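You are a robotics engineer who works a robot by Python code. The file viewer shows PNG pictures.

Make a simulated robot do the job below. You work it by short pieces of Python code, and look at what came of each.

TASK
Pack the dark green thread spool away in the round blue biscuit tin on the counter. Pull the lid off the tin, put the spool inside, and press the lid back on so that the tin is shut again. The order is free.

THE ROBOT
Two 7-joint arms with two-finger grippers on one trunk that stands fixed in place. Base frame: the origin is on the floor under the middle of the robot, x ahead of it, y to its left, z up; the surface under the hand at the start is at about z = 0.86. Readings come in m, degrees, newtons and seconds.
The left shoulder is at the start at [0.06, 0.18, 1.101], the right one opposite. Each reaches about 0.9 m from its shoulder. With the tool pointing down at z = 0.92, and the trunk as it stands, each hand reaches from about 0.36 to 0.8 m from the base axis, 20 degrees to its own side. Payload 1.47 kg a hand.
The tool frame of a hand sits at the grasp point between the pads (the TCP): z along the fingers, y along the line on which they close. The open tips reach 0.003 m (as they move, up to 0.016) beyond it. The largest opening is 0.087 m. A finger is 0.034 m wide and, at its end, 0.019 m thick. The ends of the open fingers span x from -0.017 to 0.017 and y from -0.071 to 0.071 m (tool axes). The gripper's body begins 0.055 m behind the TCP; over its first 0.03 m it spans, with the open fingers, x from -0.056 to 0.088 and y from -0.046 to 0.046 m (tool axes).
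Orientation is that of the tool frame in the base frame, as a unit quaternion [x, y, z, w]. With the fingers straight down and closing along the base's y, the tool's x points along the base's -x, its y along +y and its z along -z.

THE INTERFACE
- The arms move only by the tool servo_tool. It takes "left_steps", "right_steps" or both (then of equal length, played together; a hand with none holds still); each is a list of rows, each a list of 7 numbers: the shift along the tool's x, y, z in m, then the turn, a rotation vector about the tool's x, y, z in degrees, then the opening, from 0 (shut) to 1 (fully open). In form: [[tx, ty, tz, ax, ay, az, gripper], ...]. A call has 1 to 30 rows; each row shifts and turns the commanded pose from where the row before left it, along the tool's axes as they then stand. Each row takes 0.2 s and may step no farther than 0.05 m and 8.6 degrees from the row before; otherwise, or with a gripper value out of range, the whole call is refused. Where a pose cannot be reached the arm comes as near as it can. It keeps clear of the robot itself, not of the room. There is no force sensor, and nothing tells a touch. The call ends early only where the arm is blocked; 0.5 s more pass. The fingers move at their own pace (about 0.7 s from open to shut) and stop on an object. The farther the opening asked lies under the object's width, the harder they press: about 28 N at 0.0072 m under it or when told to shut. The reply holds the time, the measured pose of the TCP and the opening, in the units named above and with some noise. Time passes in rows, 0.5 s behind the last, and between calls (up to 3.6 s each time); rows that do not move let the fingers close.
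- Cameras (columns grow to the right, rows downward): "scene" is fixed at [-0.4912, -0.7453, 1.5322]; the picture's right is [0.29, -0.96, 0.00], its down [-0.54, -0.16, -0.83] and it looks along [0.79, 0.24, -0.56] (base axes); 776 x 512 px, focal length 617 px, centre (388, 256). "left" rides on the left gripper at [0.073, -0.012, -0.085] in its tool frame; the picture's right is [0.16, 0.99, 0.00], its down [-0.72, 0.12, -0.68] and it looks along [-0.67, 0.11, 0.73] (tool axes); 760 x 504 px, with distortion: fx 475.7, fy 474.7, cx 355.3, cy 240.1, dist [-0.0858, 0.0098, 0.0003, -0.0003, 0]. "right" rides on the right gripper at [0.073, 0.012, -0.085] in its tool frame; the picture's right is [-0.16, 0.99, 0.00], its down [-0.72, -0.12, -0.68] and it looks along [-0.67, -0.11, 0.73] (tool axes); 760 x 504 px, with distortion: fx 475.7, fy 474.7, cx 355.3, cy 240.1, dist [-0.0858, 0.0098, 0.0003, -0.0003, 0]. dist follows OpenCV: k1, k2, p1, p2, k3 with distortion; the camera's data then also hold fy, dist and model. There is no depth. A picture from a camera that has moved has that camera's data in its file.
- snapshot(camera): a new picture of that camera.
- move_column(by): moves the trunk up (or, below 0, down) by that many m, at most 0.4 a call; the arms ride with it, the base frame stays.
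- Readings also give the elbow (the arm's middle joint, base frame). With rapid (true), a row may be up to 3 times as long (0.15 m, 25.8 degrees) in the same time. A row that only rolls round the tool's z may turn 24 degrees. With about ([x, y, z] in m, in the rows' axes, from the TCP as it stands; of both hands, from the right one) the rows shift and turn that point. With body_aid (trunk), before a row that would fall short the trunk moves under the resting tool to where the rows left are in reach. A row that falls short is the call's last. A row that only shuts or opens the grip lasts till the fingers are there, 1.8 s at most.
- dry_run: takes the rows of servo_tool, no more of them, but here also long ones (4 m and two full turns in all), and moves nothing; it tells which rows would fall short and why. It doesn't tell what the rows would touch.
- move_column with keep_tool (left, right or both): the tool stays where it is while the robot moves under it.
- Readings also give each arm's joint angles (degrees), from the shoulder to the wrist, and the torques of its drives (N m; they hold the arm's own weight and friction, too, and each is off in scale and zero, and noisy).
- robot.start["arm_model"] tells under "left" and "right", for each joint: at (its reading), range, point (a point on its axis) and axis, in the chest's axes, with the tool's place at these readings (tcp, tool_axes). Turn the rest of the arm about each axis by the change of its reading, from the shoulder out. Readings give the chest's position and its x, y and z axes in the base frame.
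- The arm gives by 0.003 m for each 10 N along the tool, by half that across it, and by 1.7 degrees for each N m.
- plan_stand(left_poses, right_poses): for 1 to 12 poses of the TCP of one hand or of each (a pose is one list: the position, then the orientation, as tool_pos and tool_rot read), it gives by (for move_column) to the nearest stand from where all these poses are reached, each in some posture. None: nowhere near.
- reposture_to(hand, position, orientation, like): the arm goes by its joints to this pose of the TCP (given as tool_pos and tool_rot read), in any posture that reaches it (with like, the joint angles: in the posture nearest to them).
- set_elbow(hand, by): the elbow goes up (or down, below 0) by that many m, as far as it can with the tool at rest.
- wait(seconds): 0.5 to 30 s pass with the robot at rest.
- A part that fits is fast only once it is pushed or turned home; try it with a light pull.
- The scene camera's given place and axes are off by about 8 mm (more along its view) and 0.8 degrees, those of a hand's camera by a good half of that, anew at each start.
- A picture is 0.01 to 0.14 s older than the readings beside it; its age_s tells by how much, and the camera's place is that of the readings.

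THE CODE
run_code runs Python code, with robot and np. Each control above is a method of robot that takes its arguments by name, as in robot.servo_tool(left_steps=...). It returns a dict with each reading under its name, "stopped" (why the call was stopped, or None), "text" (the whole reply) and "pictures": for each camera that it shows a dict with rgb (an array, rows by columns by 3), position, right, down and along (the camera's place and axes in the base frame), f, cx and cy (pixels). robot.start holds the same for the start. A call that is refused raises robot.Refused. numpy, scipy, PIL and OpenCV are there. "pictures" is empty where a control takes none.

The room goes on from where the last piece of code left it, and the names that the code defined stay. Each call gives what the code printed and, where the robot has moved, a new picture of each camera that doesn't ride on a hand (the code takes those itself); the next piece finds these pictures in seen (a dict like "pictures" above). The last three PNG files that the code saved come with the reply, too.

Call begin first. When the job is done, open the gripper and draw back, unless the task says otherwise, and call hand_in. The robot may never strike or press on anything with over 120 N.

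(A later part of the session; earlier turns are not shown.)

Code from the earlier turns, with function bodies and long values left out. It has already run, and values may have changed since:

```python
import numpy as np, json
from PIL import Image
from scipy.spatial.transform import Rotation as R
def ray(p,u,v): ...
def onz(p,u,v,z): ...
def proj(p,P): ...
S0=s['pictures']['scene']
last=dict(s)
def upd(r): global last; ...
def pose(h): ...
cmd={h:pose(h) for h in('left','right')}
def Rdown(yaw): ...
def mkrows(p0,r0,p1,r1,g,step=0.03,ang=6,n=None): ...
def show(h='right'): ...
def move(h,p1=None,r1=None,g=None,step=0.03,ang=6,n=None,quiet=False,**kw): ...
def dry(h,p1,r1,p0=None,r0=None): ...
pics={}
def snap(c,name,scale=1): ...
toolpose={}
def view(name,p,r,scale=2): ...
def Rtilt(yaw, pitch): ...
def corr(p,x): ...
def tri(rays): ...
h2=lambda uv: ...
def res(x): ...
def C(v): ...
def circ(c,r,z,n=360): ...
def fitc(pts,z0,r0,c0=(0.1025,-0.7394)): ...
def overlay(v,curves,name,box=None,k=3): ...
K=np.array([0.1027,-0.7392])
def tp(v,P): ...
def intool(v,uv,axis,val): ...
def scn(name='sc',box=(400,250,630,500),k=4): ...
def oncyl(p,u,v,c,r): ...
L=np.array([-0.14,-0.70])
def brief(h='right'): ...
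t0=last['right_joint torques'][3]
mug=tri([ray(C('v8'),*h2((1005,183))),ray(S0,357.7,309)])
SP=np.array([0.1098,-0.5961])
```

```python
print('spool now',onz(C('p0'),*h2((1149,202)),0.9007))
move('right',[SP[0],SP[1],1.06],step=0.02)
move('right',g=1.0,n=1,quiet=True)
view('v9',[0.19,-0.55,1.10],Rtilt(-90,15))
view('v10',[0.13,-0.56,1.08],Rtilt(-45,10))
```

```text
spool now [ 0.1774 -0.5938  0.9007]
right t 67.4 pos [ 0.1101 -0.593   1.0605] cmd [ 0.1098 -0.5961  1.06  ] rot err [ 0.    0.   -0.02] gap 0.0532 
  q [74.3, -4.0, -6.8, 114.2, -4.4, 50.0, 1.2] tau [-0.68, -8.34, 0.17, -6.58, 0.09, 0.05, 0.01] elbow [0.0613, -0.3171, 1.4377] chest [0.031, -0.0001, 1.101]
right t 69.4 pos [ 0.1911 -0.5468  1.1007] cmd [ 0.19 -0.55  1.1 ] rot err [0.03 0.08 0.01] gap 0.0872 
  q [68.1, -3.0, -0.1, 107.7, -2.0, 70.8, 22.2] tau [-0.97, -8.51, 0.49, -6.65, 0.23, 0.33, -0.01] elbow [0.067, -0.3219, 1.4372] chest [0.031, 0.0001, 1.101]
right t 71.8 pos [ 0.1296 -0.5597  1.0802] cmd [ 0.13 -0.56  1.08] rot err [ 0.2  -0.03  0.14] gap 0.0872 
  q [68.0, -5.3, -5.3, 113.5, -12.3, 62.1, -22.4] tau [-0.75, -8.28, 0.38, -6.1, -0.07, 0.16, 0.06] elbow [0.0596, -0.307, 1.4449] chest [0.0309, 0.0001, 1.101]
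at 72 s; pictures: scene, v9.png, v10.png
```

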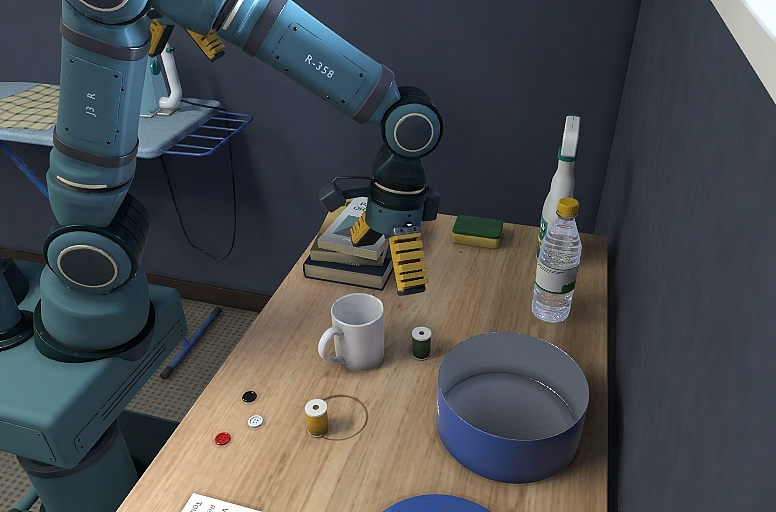

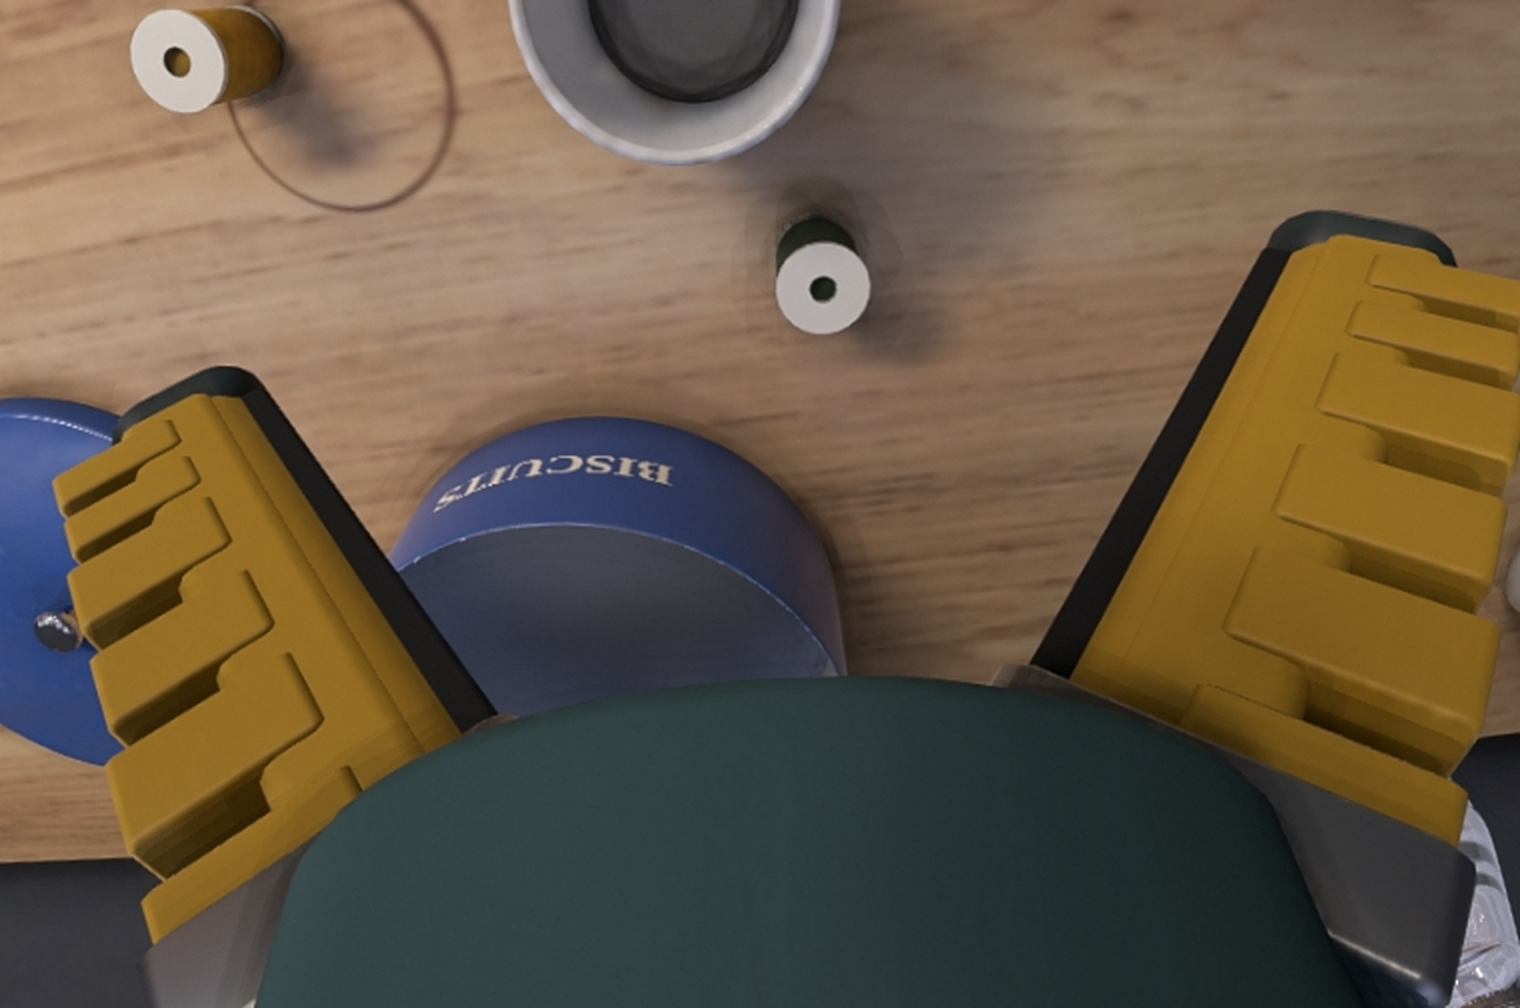

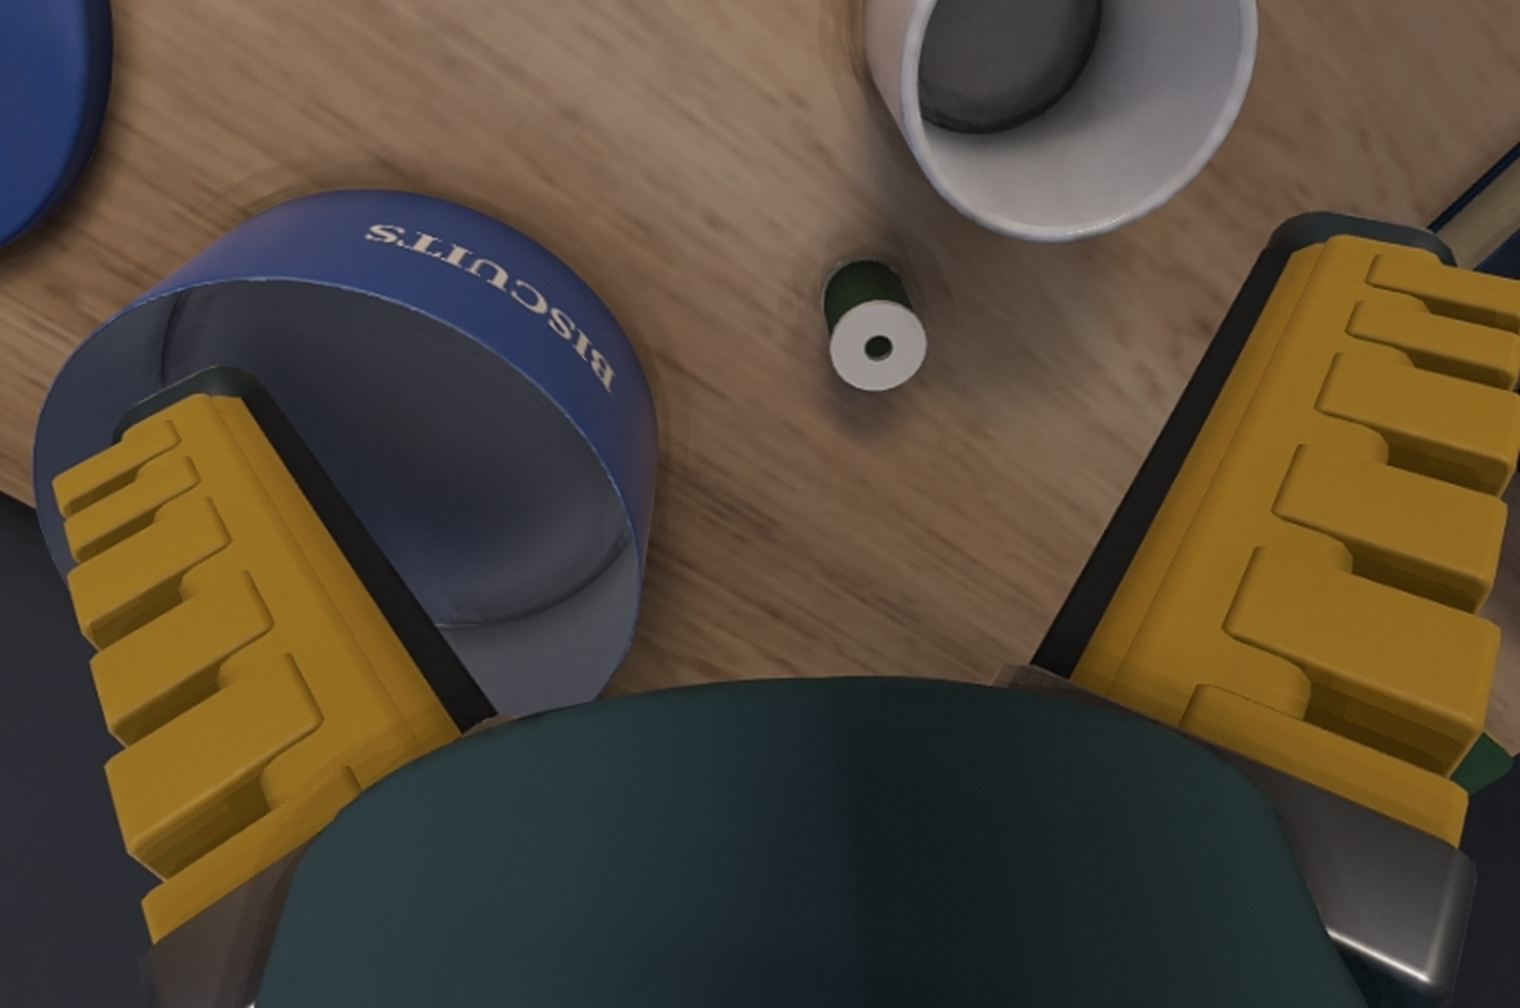

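```python
a=[ray(C('v9'),*h2((823,288))),ray(C('v10'),*h2((878,347)))]
print(tri(a),onz(C('v9'),*h2((823,288)),0.9007),onz(C('v10'),*h2((878,347)),0.9007),onz(seen['scene'],421,333,0.9),onz(S0,408.5,378,0.9))
SP=(onz(C('v9'),*h2((823,288)),0.9007)+onz(C('v10'),*h2((878,347)),0.9007))[:2]/2
for yaw in range(-180,1,10):
    r=Rdown(yaw)
    def clr(box):
        pts=np.array([[x,y,0] for x in np.linspace(box[0],box[1],9) for y in np.linspace(box[2],box[3],9)])
        w=r.apply(pts)[:,:2]+SP
        return round(np.linalg.norm(w-mug[:2],axis=1).min()-0.04,3),round(np.linalg.norm(w-K,axis=1).min()-0.098,3)
    print(yaw,'fingers',clr((-.017,.017,-.056,.056)),'cam',clr((.05,.09,-.005,.03)),'box',clr((-.056,-.03,-.025,.025)))
```

```text
[ 0.2087 -0.5908  0.8977] [ 0.2086 -0.5905  0.9007] [ 0.2073 -0.5894  0.9007] [ 0.2148 -0.5885  0.9   ] [ 0.1167 -0.5948  0.9   ]
-180 fingers (np.float64(-0.001), np.float64(0.03)) cam (np.float64(0.078), np.float64(0.098)) box (np.float64(0.028), np.float64(0.036))
-170 fingers (np.float64(0.001), np.float64(0.036)) cam (np.float64(0.07), np.float64(0.107)) box (np.float64(0.034), np.float64(0.029))
-160 fingers (np.float64(0.001), np.float64(0.043)) cam (np.float64(0.062), np.float64(0.115)) box (np.float64(0.04), np.float64(0.025))
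-150 fingers (np.float64(-0.001), np.float64(0.052)) cam (np.float64(0.054), np.float64(0.123)) box (np.float64(0.047), np.float64(0.023))
-140 fingers (np.float64(-0.0), np.float64(0.062)) cam (np.float64(0.045), np.float64(0.129)) box (np.float64(0.054), np.float64(0.025))
-130 fingers (np.float64(0.004), np.float64(0.067)) cam (np.float64(0.037), np.float64(0.134)) box (np.float64(0.061), np.float64(0.028))
-120 fingers (np.float64(0.012), np.float64(0.067)) cam (np.float64(0.026), np.float64(0.134)) box (np.float64(0.067), np.float64(0.028))
-110 fingers (np.float64(0.021), np.float64(0.061)) cam (np.float64(0.013), np.float64(0.132)) box (np.float64(0.073), np.float64(0.024))
-100 fingers (np.float64(0.03), np.float64(0.052)) cam (np.float64(-0.001), np.float64(0.129)) box (np.float64(0.078), np.float64(0.023))
-90 fingers (np.float64(0.036), np.float64(0.043)) cam (np.float64(-0.017), np.float64(0.125)) box (np.float64(0.083), np.float64(0.025))
-80 fingers (np.float64(0.04), np.float64(0.036)) cam (np.float64(-0.031), np.float64(0.12)) box (np.float64(0.087), np.float64(0.029))
-70 fingers (np.float64(0.04), np.float64(0.03)) cam (np.float64(-0.033), np.float64(0.114)) box (np.float64(0.087), np.float64(0.036))
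-60 fingers (np.float64(0.038), np.float64(0.027)) cam (np.float64(-0.035), np.float64(0.107)) box (np.float64(0.085), np.float64(0.044))
-50 fingers (np.float64(0.033), np.float64(0.026)) cam (np.float64(-0.032), np.float64(0.099)) box (np.float64(0.08), np.float64(0.054))
-40 fingers (np.float64(0.025), np.float64(0.028)) cam (np.float64(-0.017), np.float64(0.091)) box (np.float64(0.075), np.float64(0.06))
-30 fingers (np.float64(0.015), np.float64(0.028)) cam (np.float64(-0.003), np.float64(0.082)) box (np.float64(0.069), np.float64(0.066))
-20 fingers (np.float64(0.007), np.float64(0.026)) cam (np.float64(0.008), np.float64(0.073)) box (np.float64(0.063), np.float64(0.072))
-10 fingers (np.float64(0.001), np.float64(0.027)) cam (np.float64(0.017), np.float64(0.062)) box (np.float64(0.056), np.float64(0.079))
0 fingers (np.float64(-0.001), np.float64(0.03)) cam (np.float64(0.027), np.float64(0.047)) box (np.float64(0.05), np.float64(0.086))
at 72 s; pictures: none, as the robot has not moved
```

```python
move('right',[SP[0],SP[1],1.06],Rdown(-110),g=0.6)
move('right',[SP[0],SP[1],0.95],step=0.015)
snap('right','p1',2);toolpose['p1']=pose('right')
print(proj(C('p1'),[*SP,0.9007])*2)
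scn('s_p1',(280,200,600,480),3);
```

```text
right t 75.0 pos [ 0.2088 -0.5886  1.0584] cmd [ 0.2079 -0.5899  1.06  ] rot err [ 0.32 -0.06  0.05] gap 0.0537 
  q [64.7, -0.1, -1.1, 110.5, -10.1, 52.0, 49.2] tau [-1.8, -9.61, 0.8, -5.84, -0.04, -0.03, 0.05] elbow [0.0764, -0.339, 1.4294] chest [0.0311, -0.0002, 1.101]
right t 77.1 pos [ 0.2071 -0.5869  0.9481] cmd [ 0.2079 -0.5899  0.95  ] rot err [ 0.23 -0.12  0.21] gap 0.0537 
  q [71.6, 11.1, 3.8, 115.9, -14.0, 35.4, 52.1] tau [-2.0, -10.8, 0.62, -4.7, -0.02, 0.06, 0.07] elbow [0.0943, -0.394, 1.3934] chest [0.0302, -0.0002, 1.0991]
[[765.1713 258.6827]]
at 77 s; pictures: scene, p1.png, s_p1.png
```

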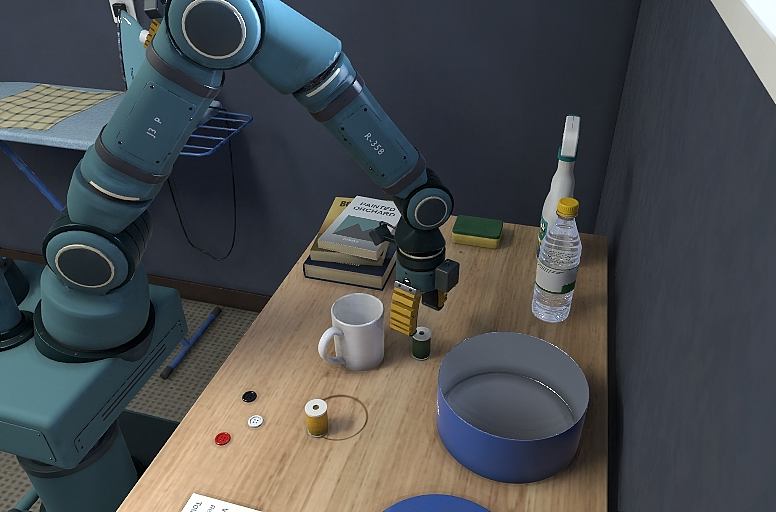

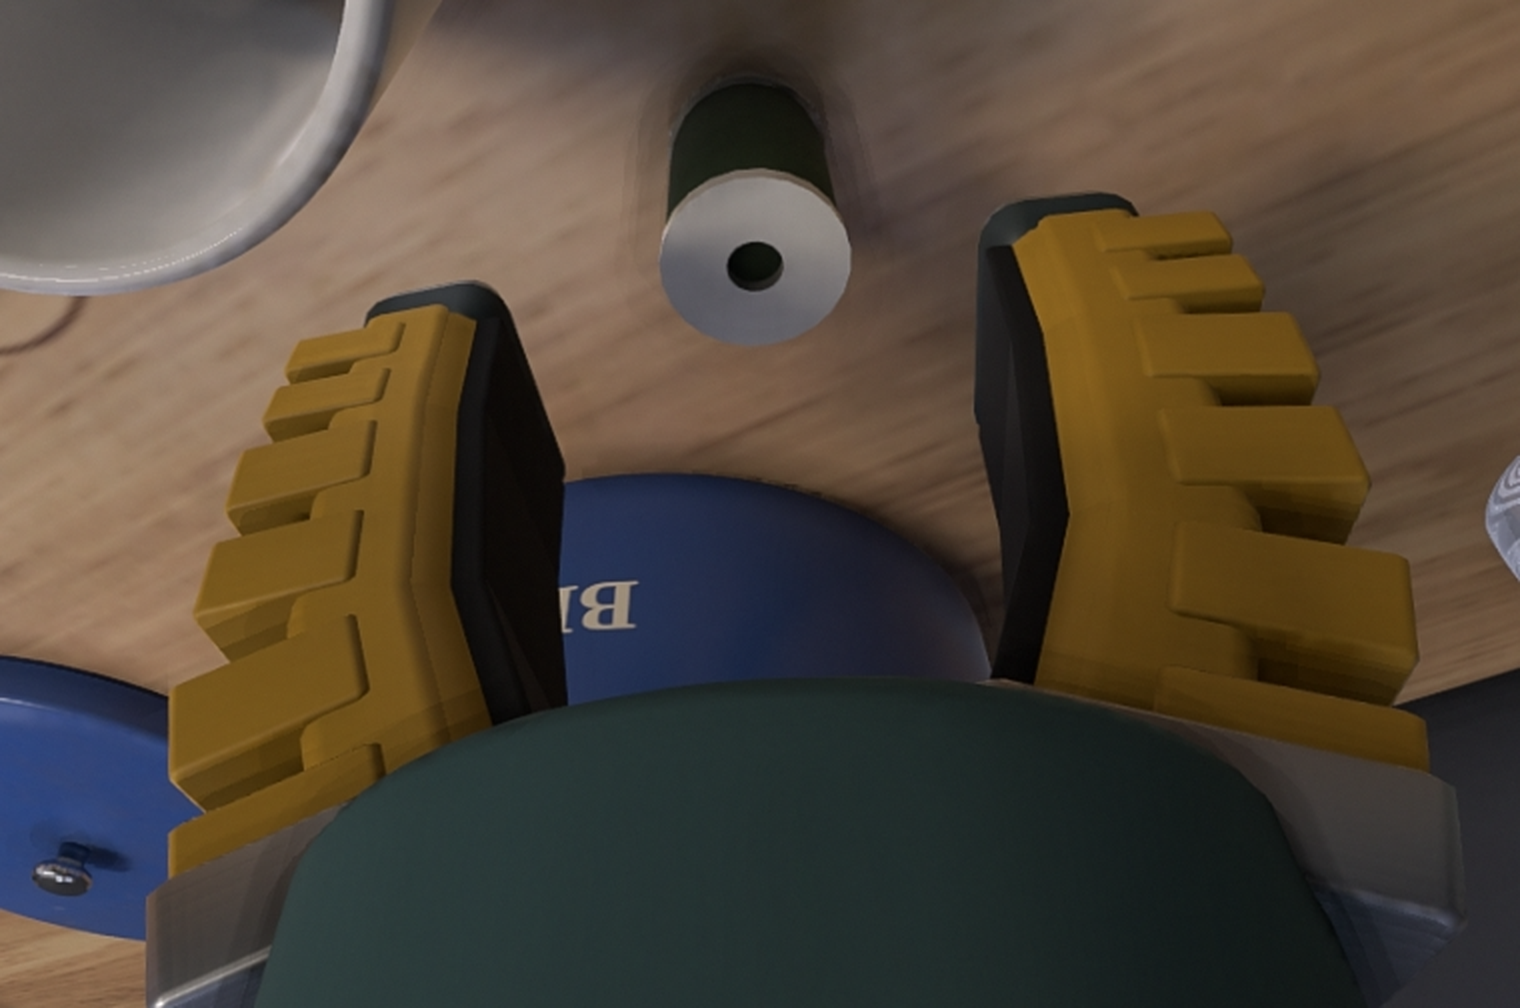

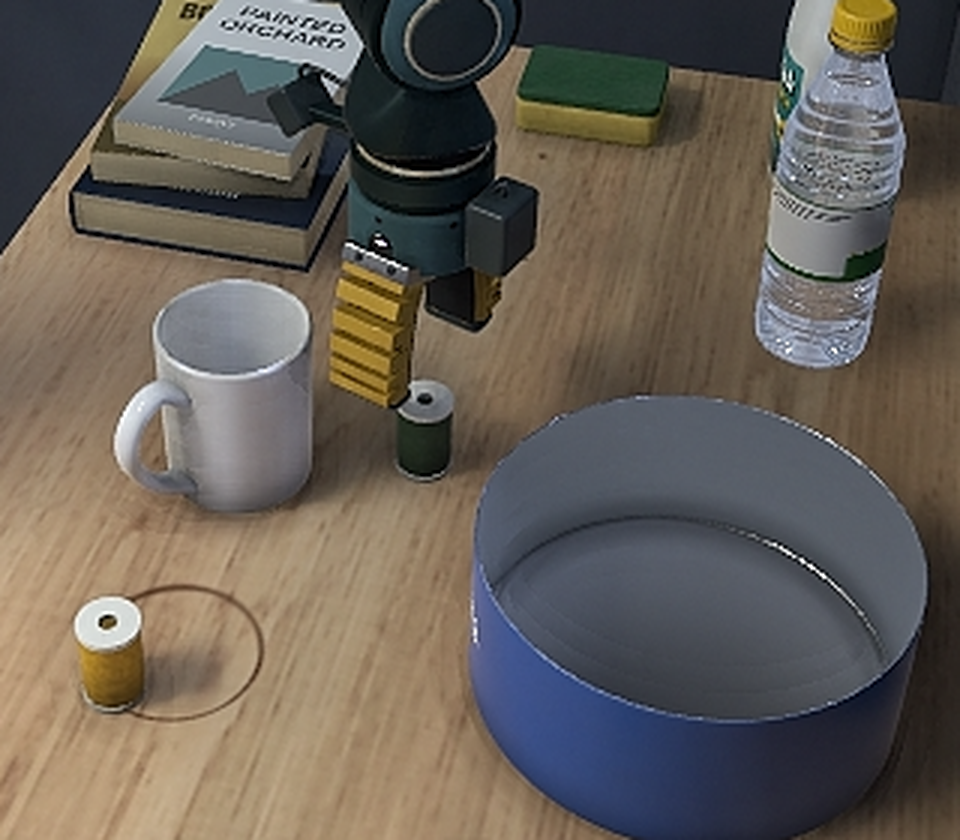

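```python
q=onz(C('p1'),*h2((755,265)),0.9007);print(q)
tgt=np.array([q[0]+0.0003,q[1]-0.002,0.901])
move('right',tgt,step=0.01)
snap('right','p2',1);toolpose['p2']=pose('right')
```

```text
[ 0.206  -0.59    0.9007]
right t 78.4 pos [ 0.2072 -0.5902  0.899 ] cmd [ 0.2063 -0.592   0.901 ] rot err [ 0.23 -0.12  0.21] gap 0.0537 
  q [71.1, 17.4, 2.0, 115.8, -15.6, 29.1, 53.2] tau [-2.21, -11.01, 0.51, -4.15, 0.0, -0.03, 0.06] elbow [0.1087, -0.4232, 1.3724] chest [0.0303, -0.0006, 1.0991]
at 78 s; pictures: scene, p2.png
```

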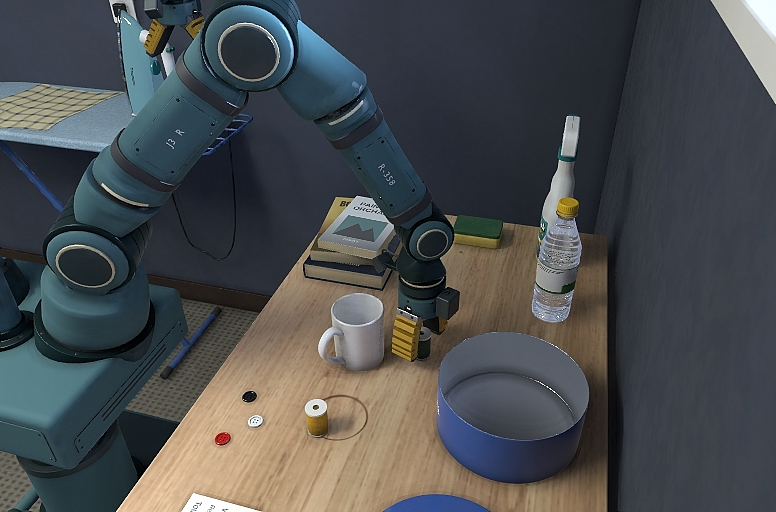

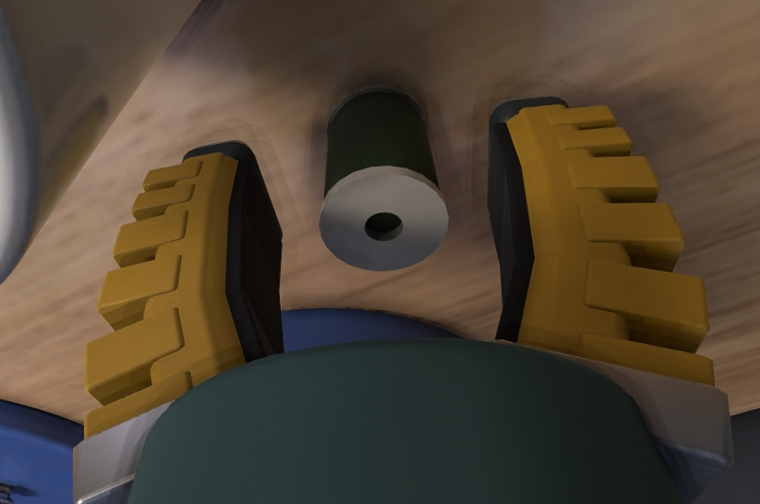

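```python
move('right',g=0.38,n=3,quiet=True);brief()
move('right',g=0.22,n=4,quiet=True);brief()
snap('right','p3',1);toolpose['p3']=pose('right')
move('right',[tgt[0],tgt[1],0.92],step=0.005,quiet=True);brief()
move('right',[tgt[0],tgt[1],1.03],step=0.015)
snap('right','p4',1);toolpose['p4']=pose('right')
```

```text
cmd z 0.9010 pos [ 0.207  -0.5899  0.8995] tau [-1.8, -11.13, 0.68, -4.19, 0.04, 0.01, -0.01] gap 0.0351
cmd z 0.9010 pos [ 0.2073 -0.5903  0.9001] tau [-1.96, -10.96, 0.7, -4.13, 0.07, 0.06, 0.0] gap 0.0235
cmd z 0.9200 pos [ 0.2053 -0.5909  0.9199] tau [-1.94, -10.77, 0.93, -4.86, 0.14, 0.1, -0.01] gap 0.0234
right t 84.1 pos [ 0.2068 -0.5893  1.0292] cmd [ 0.2063 -0.592   1.03  ] rot err [ 0.23 -0.12  0.21] gap 0.0234 
  q [69.5, 2.5, 2.6, 112.3, -10.6, 47.4, 49.0] tau [-1.36, -9.41, 0.59, -6.46, 0.04, -0.01, 0.03] elbow [0.0808, -0.35, 1.4206] chest [0.0303, -0.0004, 1.0991]
at 84 s; pictures: scene, p3.png, p4.png
```

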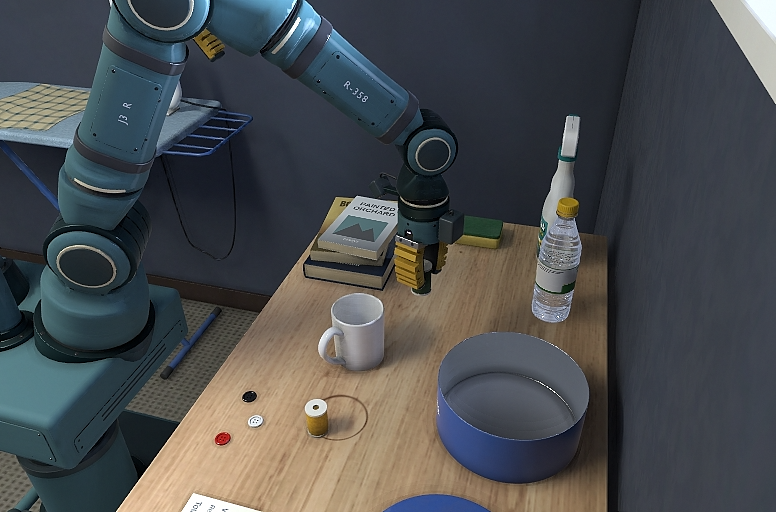

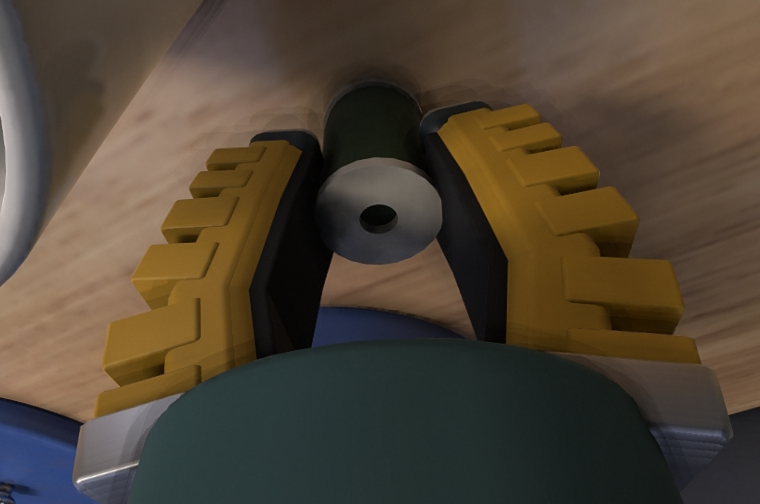

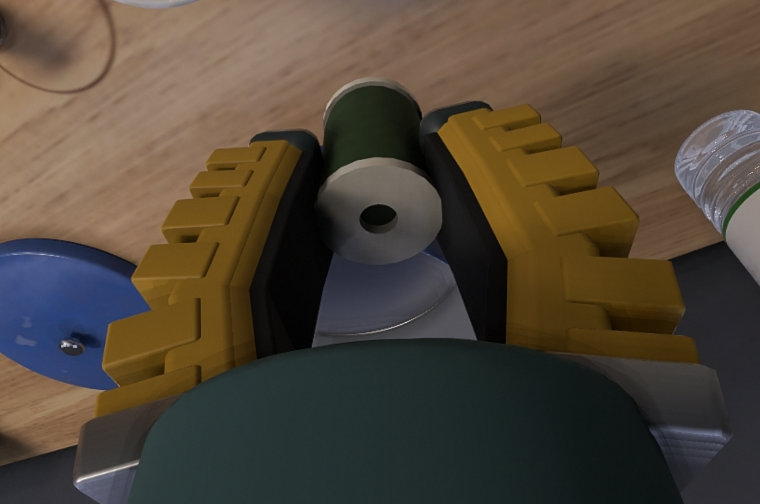

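```python
move('right',[K[0],K[1],1.03],Rdown(-90),step=0.02)
snap('right','p5',1);toolpose['p5']=pose('right')
overlay('p5',[circ(K,.097,.941,120)],'o1.png',None,2)
scn('s_p5');
```

```text
right t 86.3 pos [ 0.1013 -0.7393  1.0294] cmd [ 0.1027 -0.7392  1.03  ] rot err [ 0.32  0.   -0.  ] gap 0.0234 
  q [86.5, 18.0, 1.8, 83.3, -2.7, 58.9, 6.2] tau [-1.29, -13.76, -0.32, -7.01, -0.02, 0.04, 0.04] elbow [0.0681, -0.4319, 1.362] chest [0.029, -0.0009, 1.1001]
at 86 s; pictures: scene, p5.png, o1.png, s_p5.png
```

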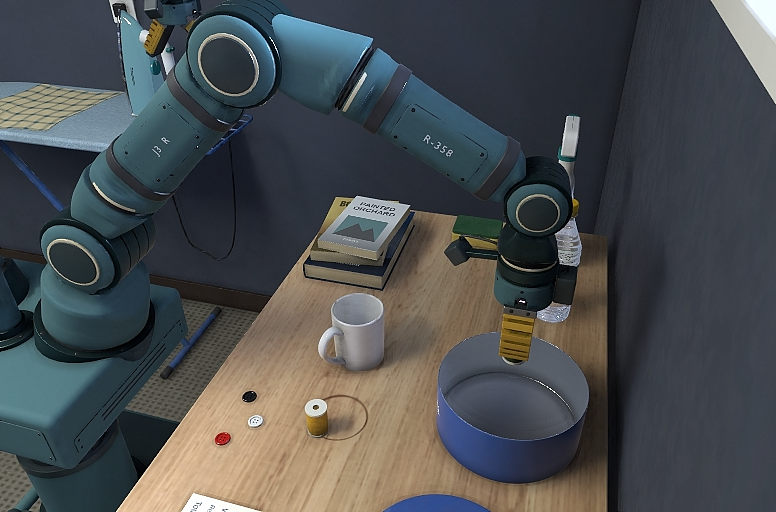

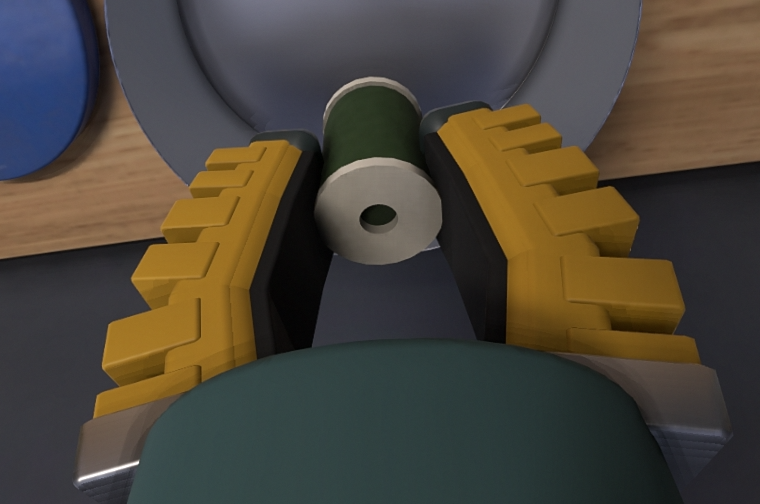

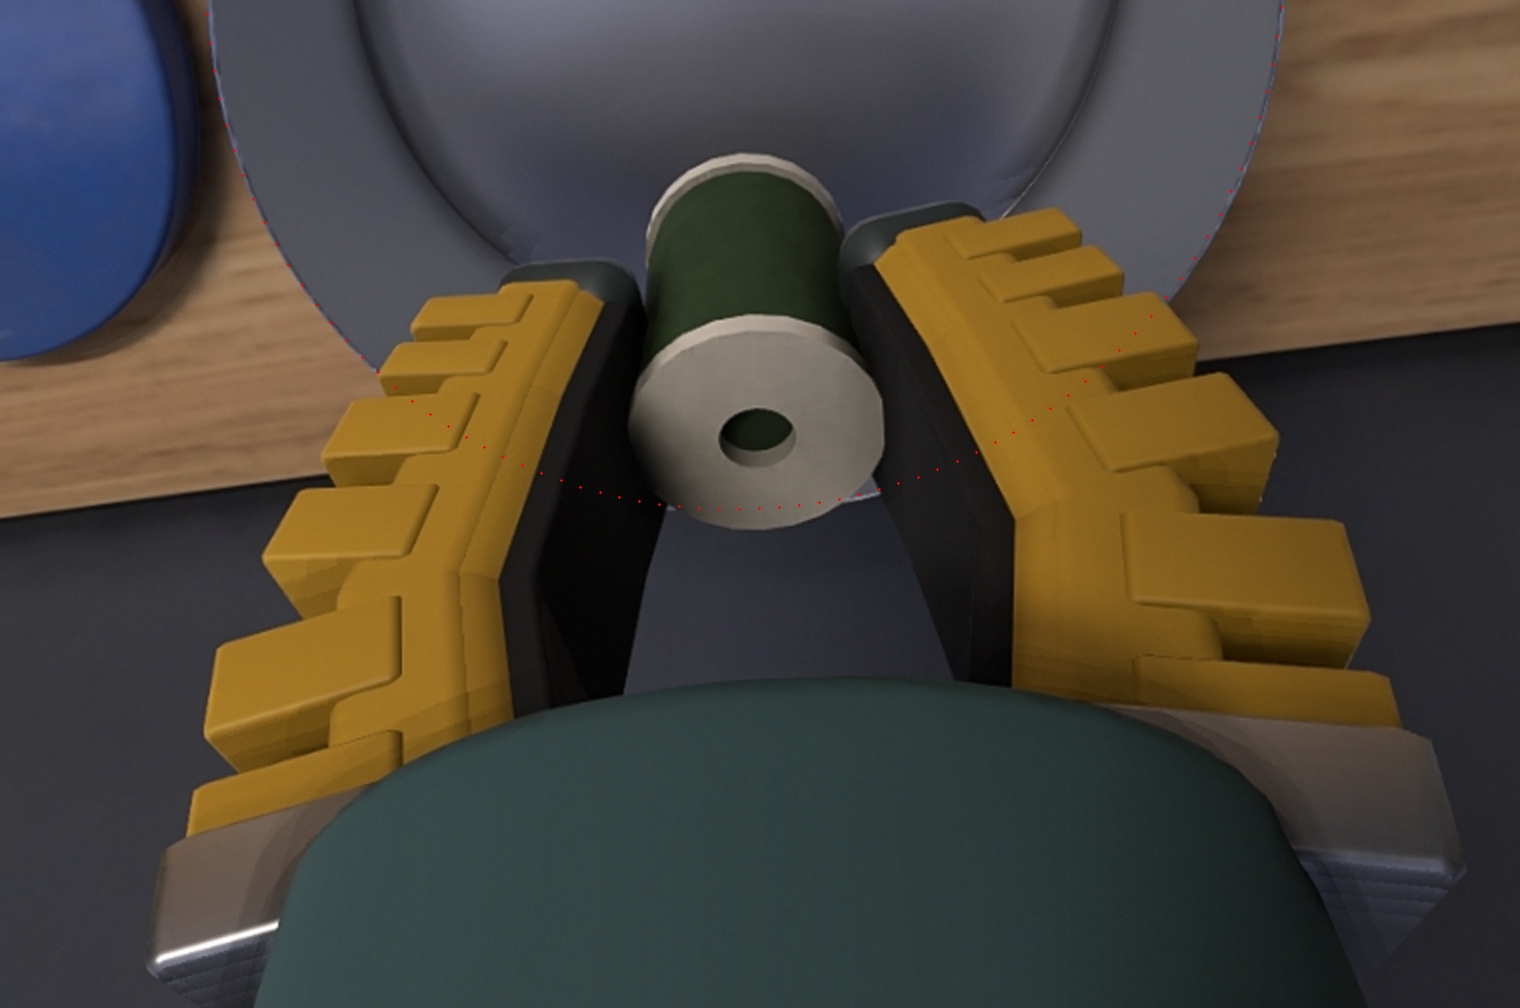

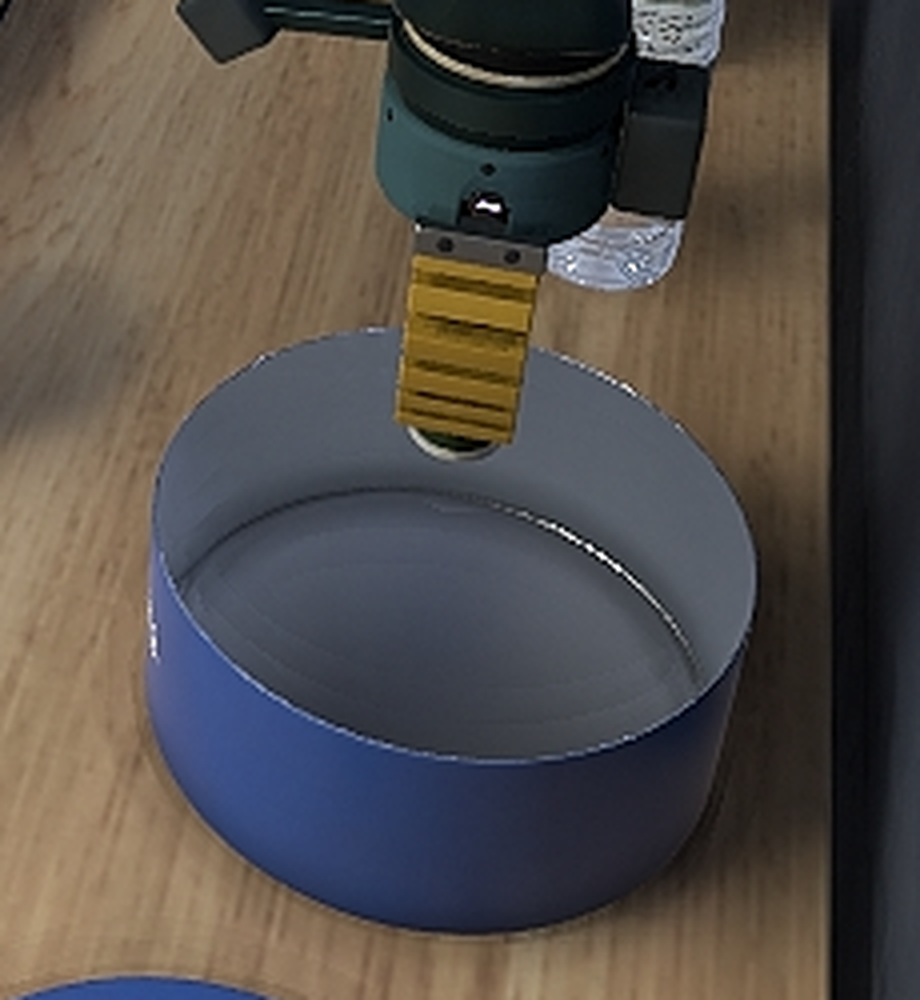

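```python
move('right',[K[0],K[1],0.925],step=0.012,quiet=True);brief()
move('right',[K[0],K[1],0.912],step=0.004,quiet=True);brief()
t0=last['right_joint torques'][3]
for z in np.arange(0.910,0.896,-0.0015):
    move('right',[K[0],K[1],z],n=1,quiet=True);brief()
    if last['right_joint torques'][3]>t0+0.8: break
snap('right','p6',1);toolpose['p6']=pose('right')
```

```text
cmd z 0.9250 pos [ 0.1053 -0.7368  0.9223] tau [-1.02, -14.28, -0.43, -5.77, -0.02, 0.08, 0.05] gap 0.0234
cmd z 0.9120 pos [ 0.1017 -0.7356  0.9087] tau [-0.51, -14.4, 0.03, -5.71, 0.13, 0.01, -0.05] gap 0.0234
cmd z 0.9100 pos [ 0.1024 -0.7363  0.907 ] tau [-0.93, -14.34, -0.28, -5.5, 0.06, 0.02, -0.03] gap 0.0234
cmd z 0.9085 pos [ 0.1024 -0.7385  0.9053] tau [-0.88, -14.33, -0.47, -5.76, 0.04, -0.01, 0.04] gap 0.0234
cmd z 0.9070 pos [ 0.1021 -0.738   0.9057] tau [-0.69, -14.12, -0.39, -6.29, 0.03, 0.0, 0.07] gap 0.0234
cmd z 0.9055 pos [ 0.1029 -0.7372  0.9058] tau [-1.25, -13.72, -0.32, -4.62, 0.06, 0.0, 0.05] gap 0.0235
at 92 s; pictures: scene, p6.png
```

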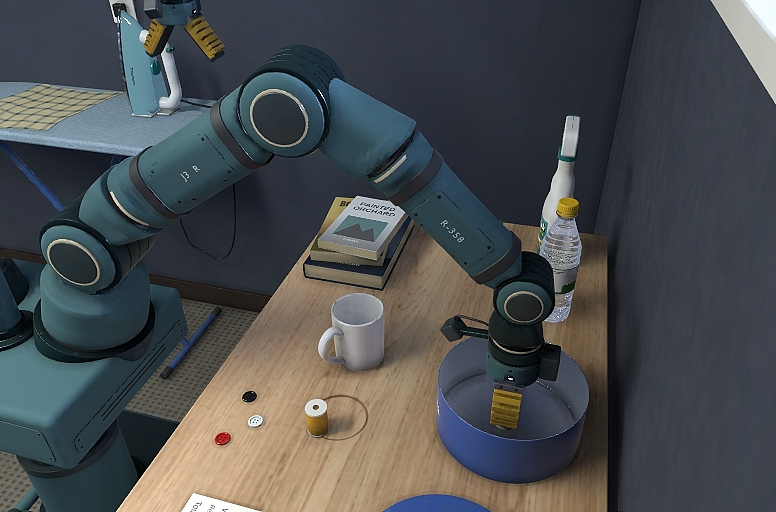

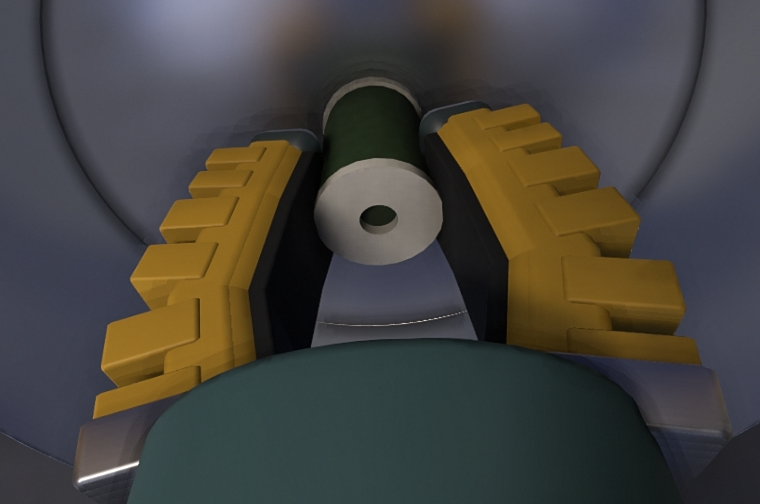

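```python
move('right',g=0.34,n=3,quiet=True);brief()
move('right',g=0.55,n=3,quiet=True);brief()
snap('right','p7',1);toolpose['p7']=pose('right')
move('right',[K[0],K[1],0.95],step=0.008,quiet=True)
move('right',[K[0],K[1],1.06],step=0.02)
move('right',g=1.0,n=1,quiet=True)
view('v11',[K[0],-0.70,1.10],Rtilt(-90,15))
overlay('v11',[circ(K,.097,.941,120)],'o1.png',None,2)
```

```text
cmd z 0.9055 pos [ 0.1019 -0.7364  0.9034] tau [-0.68, -14.7, -0.24, -5.8, 0.09, 0.03, -0.01] gap 0.0316
cmd z 0.9055 pos [ 0.1019 -0.7364  0.9034] tau [-0.68, -14.39, -0.22, -5.93, 0.07, 0.03, -0.01] gap 0.0487
right t 97.4 pos [ 0.1037 -0.7361  1.0559] cmd [ 0.1027 -0.7392  1.06  ] rot err [ 0.16  0.16 -0.16] gap 0.0487 
  q [83.8, 16.0, -1.2, 82.0, -1.7, 62.2, 5.7] tau [-1.28, -12.75, -0.33, -7.62, 0.04, 0.13, 0.08] elbow [0.0724, -0.426, 1.3725] chest [0.0288, -0.0009, 1.1001]
right t 99.1 pos [ 0.103  -0.696   1.0981] cmd [ 0.1027 -0.7     1.1   ] rot err [-0.13  0.08  0.01] gap 0.0869 
  q [83.8, 15.5, -1.3, 76.5, -0.1, 82.8, 5.0] tau [-0.7, -12.44, -0.22, -7.25, 0.05, 0.4, 0.02] elbow [0.0741, -0.4198, 1.3758] chest [0.0288, -0.0008, 1.1001]
at 100 s; pictures: scene, p7.png, v11.png, o1.png
```

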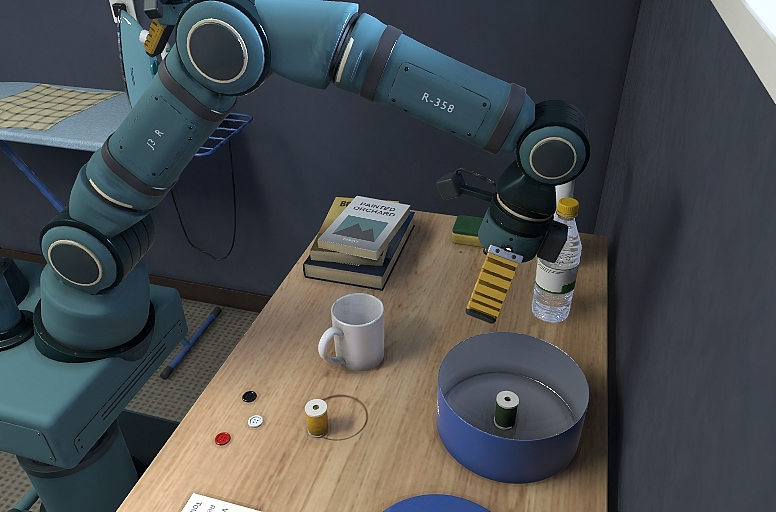

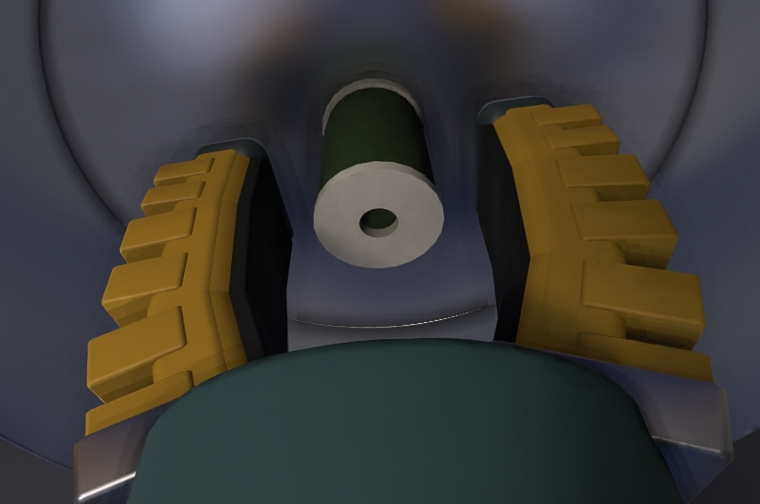

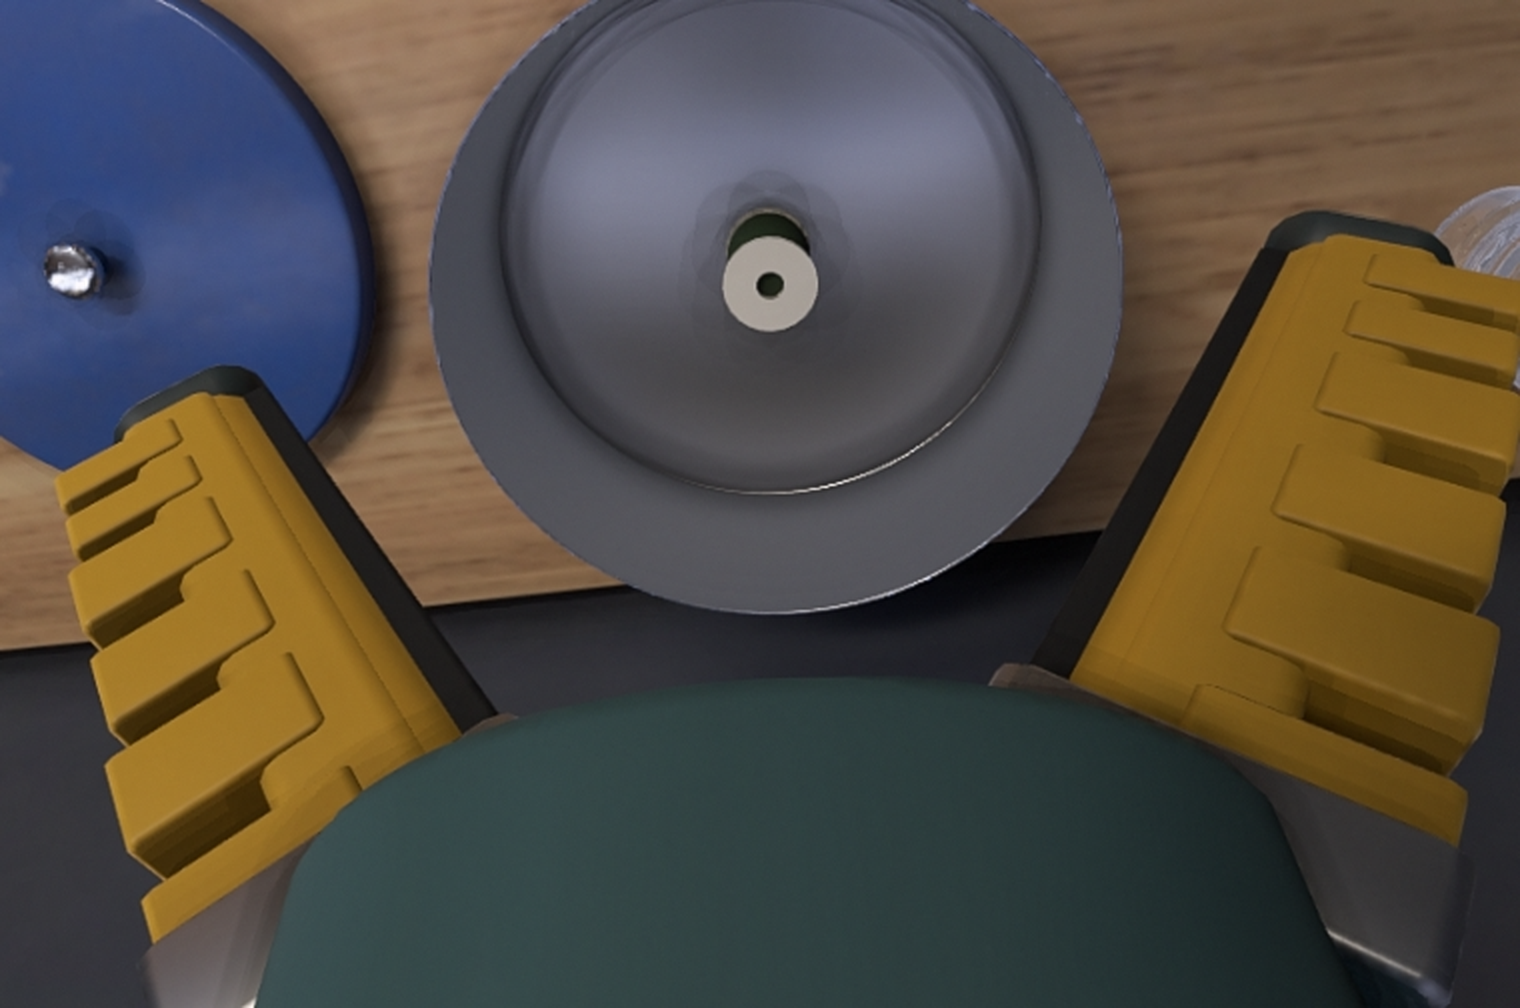

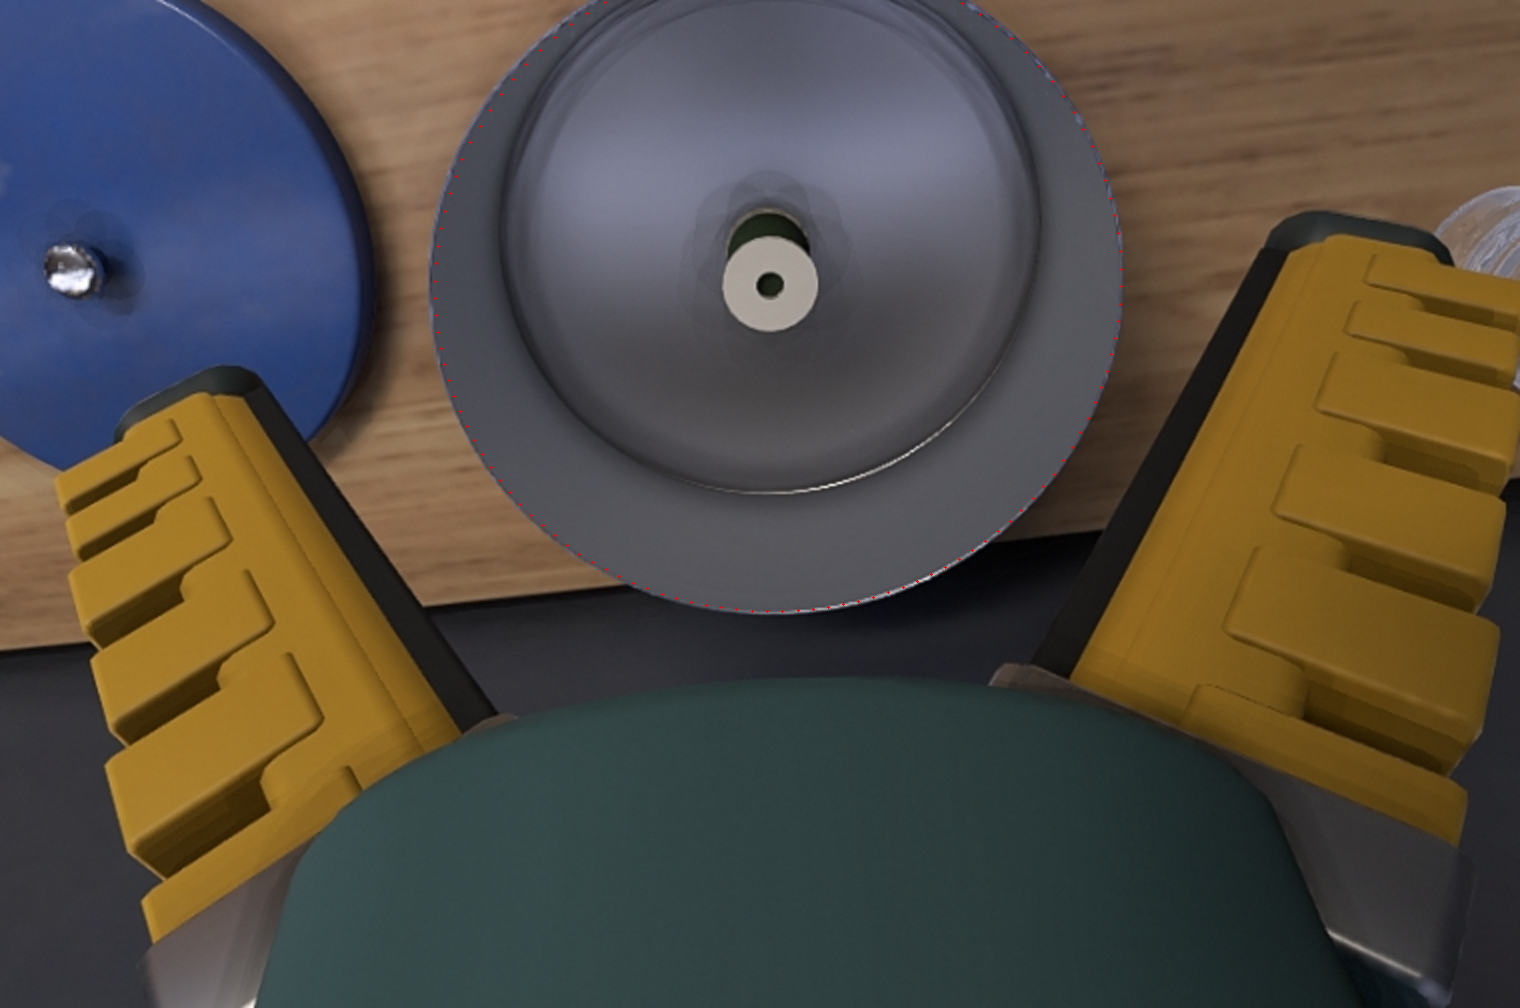

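```python
def rebase(h='right',n=3):
    ps=[];qs=[]
    for i in range(n):
        upd(robot.wait(seconds=0.5));p,r=pose(h);ps.append(p);qs.append(r.as_quat())
    cmd[h]=(np.mean(ps,0),R.from_quat(qs).mean())
move('right',[L[0],L[1]+0.002,1.04],Rdown(-90),g=0.42,step=0.025)
rebase()
move('right',[-0.1395,-0.698,0.93],Rdown(-90),step=0.015)
snap('right','r2',1);toolpose['r2']=pose('right')
print(toolpose['r1'][0],toolpose['r2'][0])
Image.fromarray(np.concatenate([pics['r1']['rgb'],pics['r2']['rgb']],0)).save('cmp.png')
```

```text
right t 102.4 pos [-0.1403 -0.6973  1.0373] cmd [-0.14  -0.698  1.04 ] rot err [ 0.16  0.16 -0.  ] gap 0.0372 
  q [108.6, 18.2, -7.6, 84.3, 12.3, 60.0, -30.0] tau [1.48, -12.71, -2.47, -7.13, 0.01, 0.03, 0.06] elbow [0.0076, -0.4243, 1.3654] chest [0.0291, -0.0007, 1.0998]
right t 106.0 pos [-0.1391 -0.6953  0.9299] cmd [-0.1395 -0.698   0.93  ] rot err [ 0.16  0.16 -0.  ] gap 0.0372 
  q [109.2, 26.8, -4.6, 88.5, 13.2, 46.9, -30.6] tau [2.44, -14.27, -1.81, -5.58, 0.05, 0.03, -0.01] elbow [-0.0073, -0.4626, 1.3277] chest [0.0289, -0.0007, 1.0998]
[-0.1395 -0.6971  0.9296] [-0.1391 -0.6953  0.9299]
at 106 s; pictures: scene, r2.png, cmp.png
```

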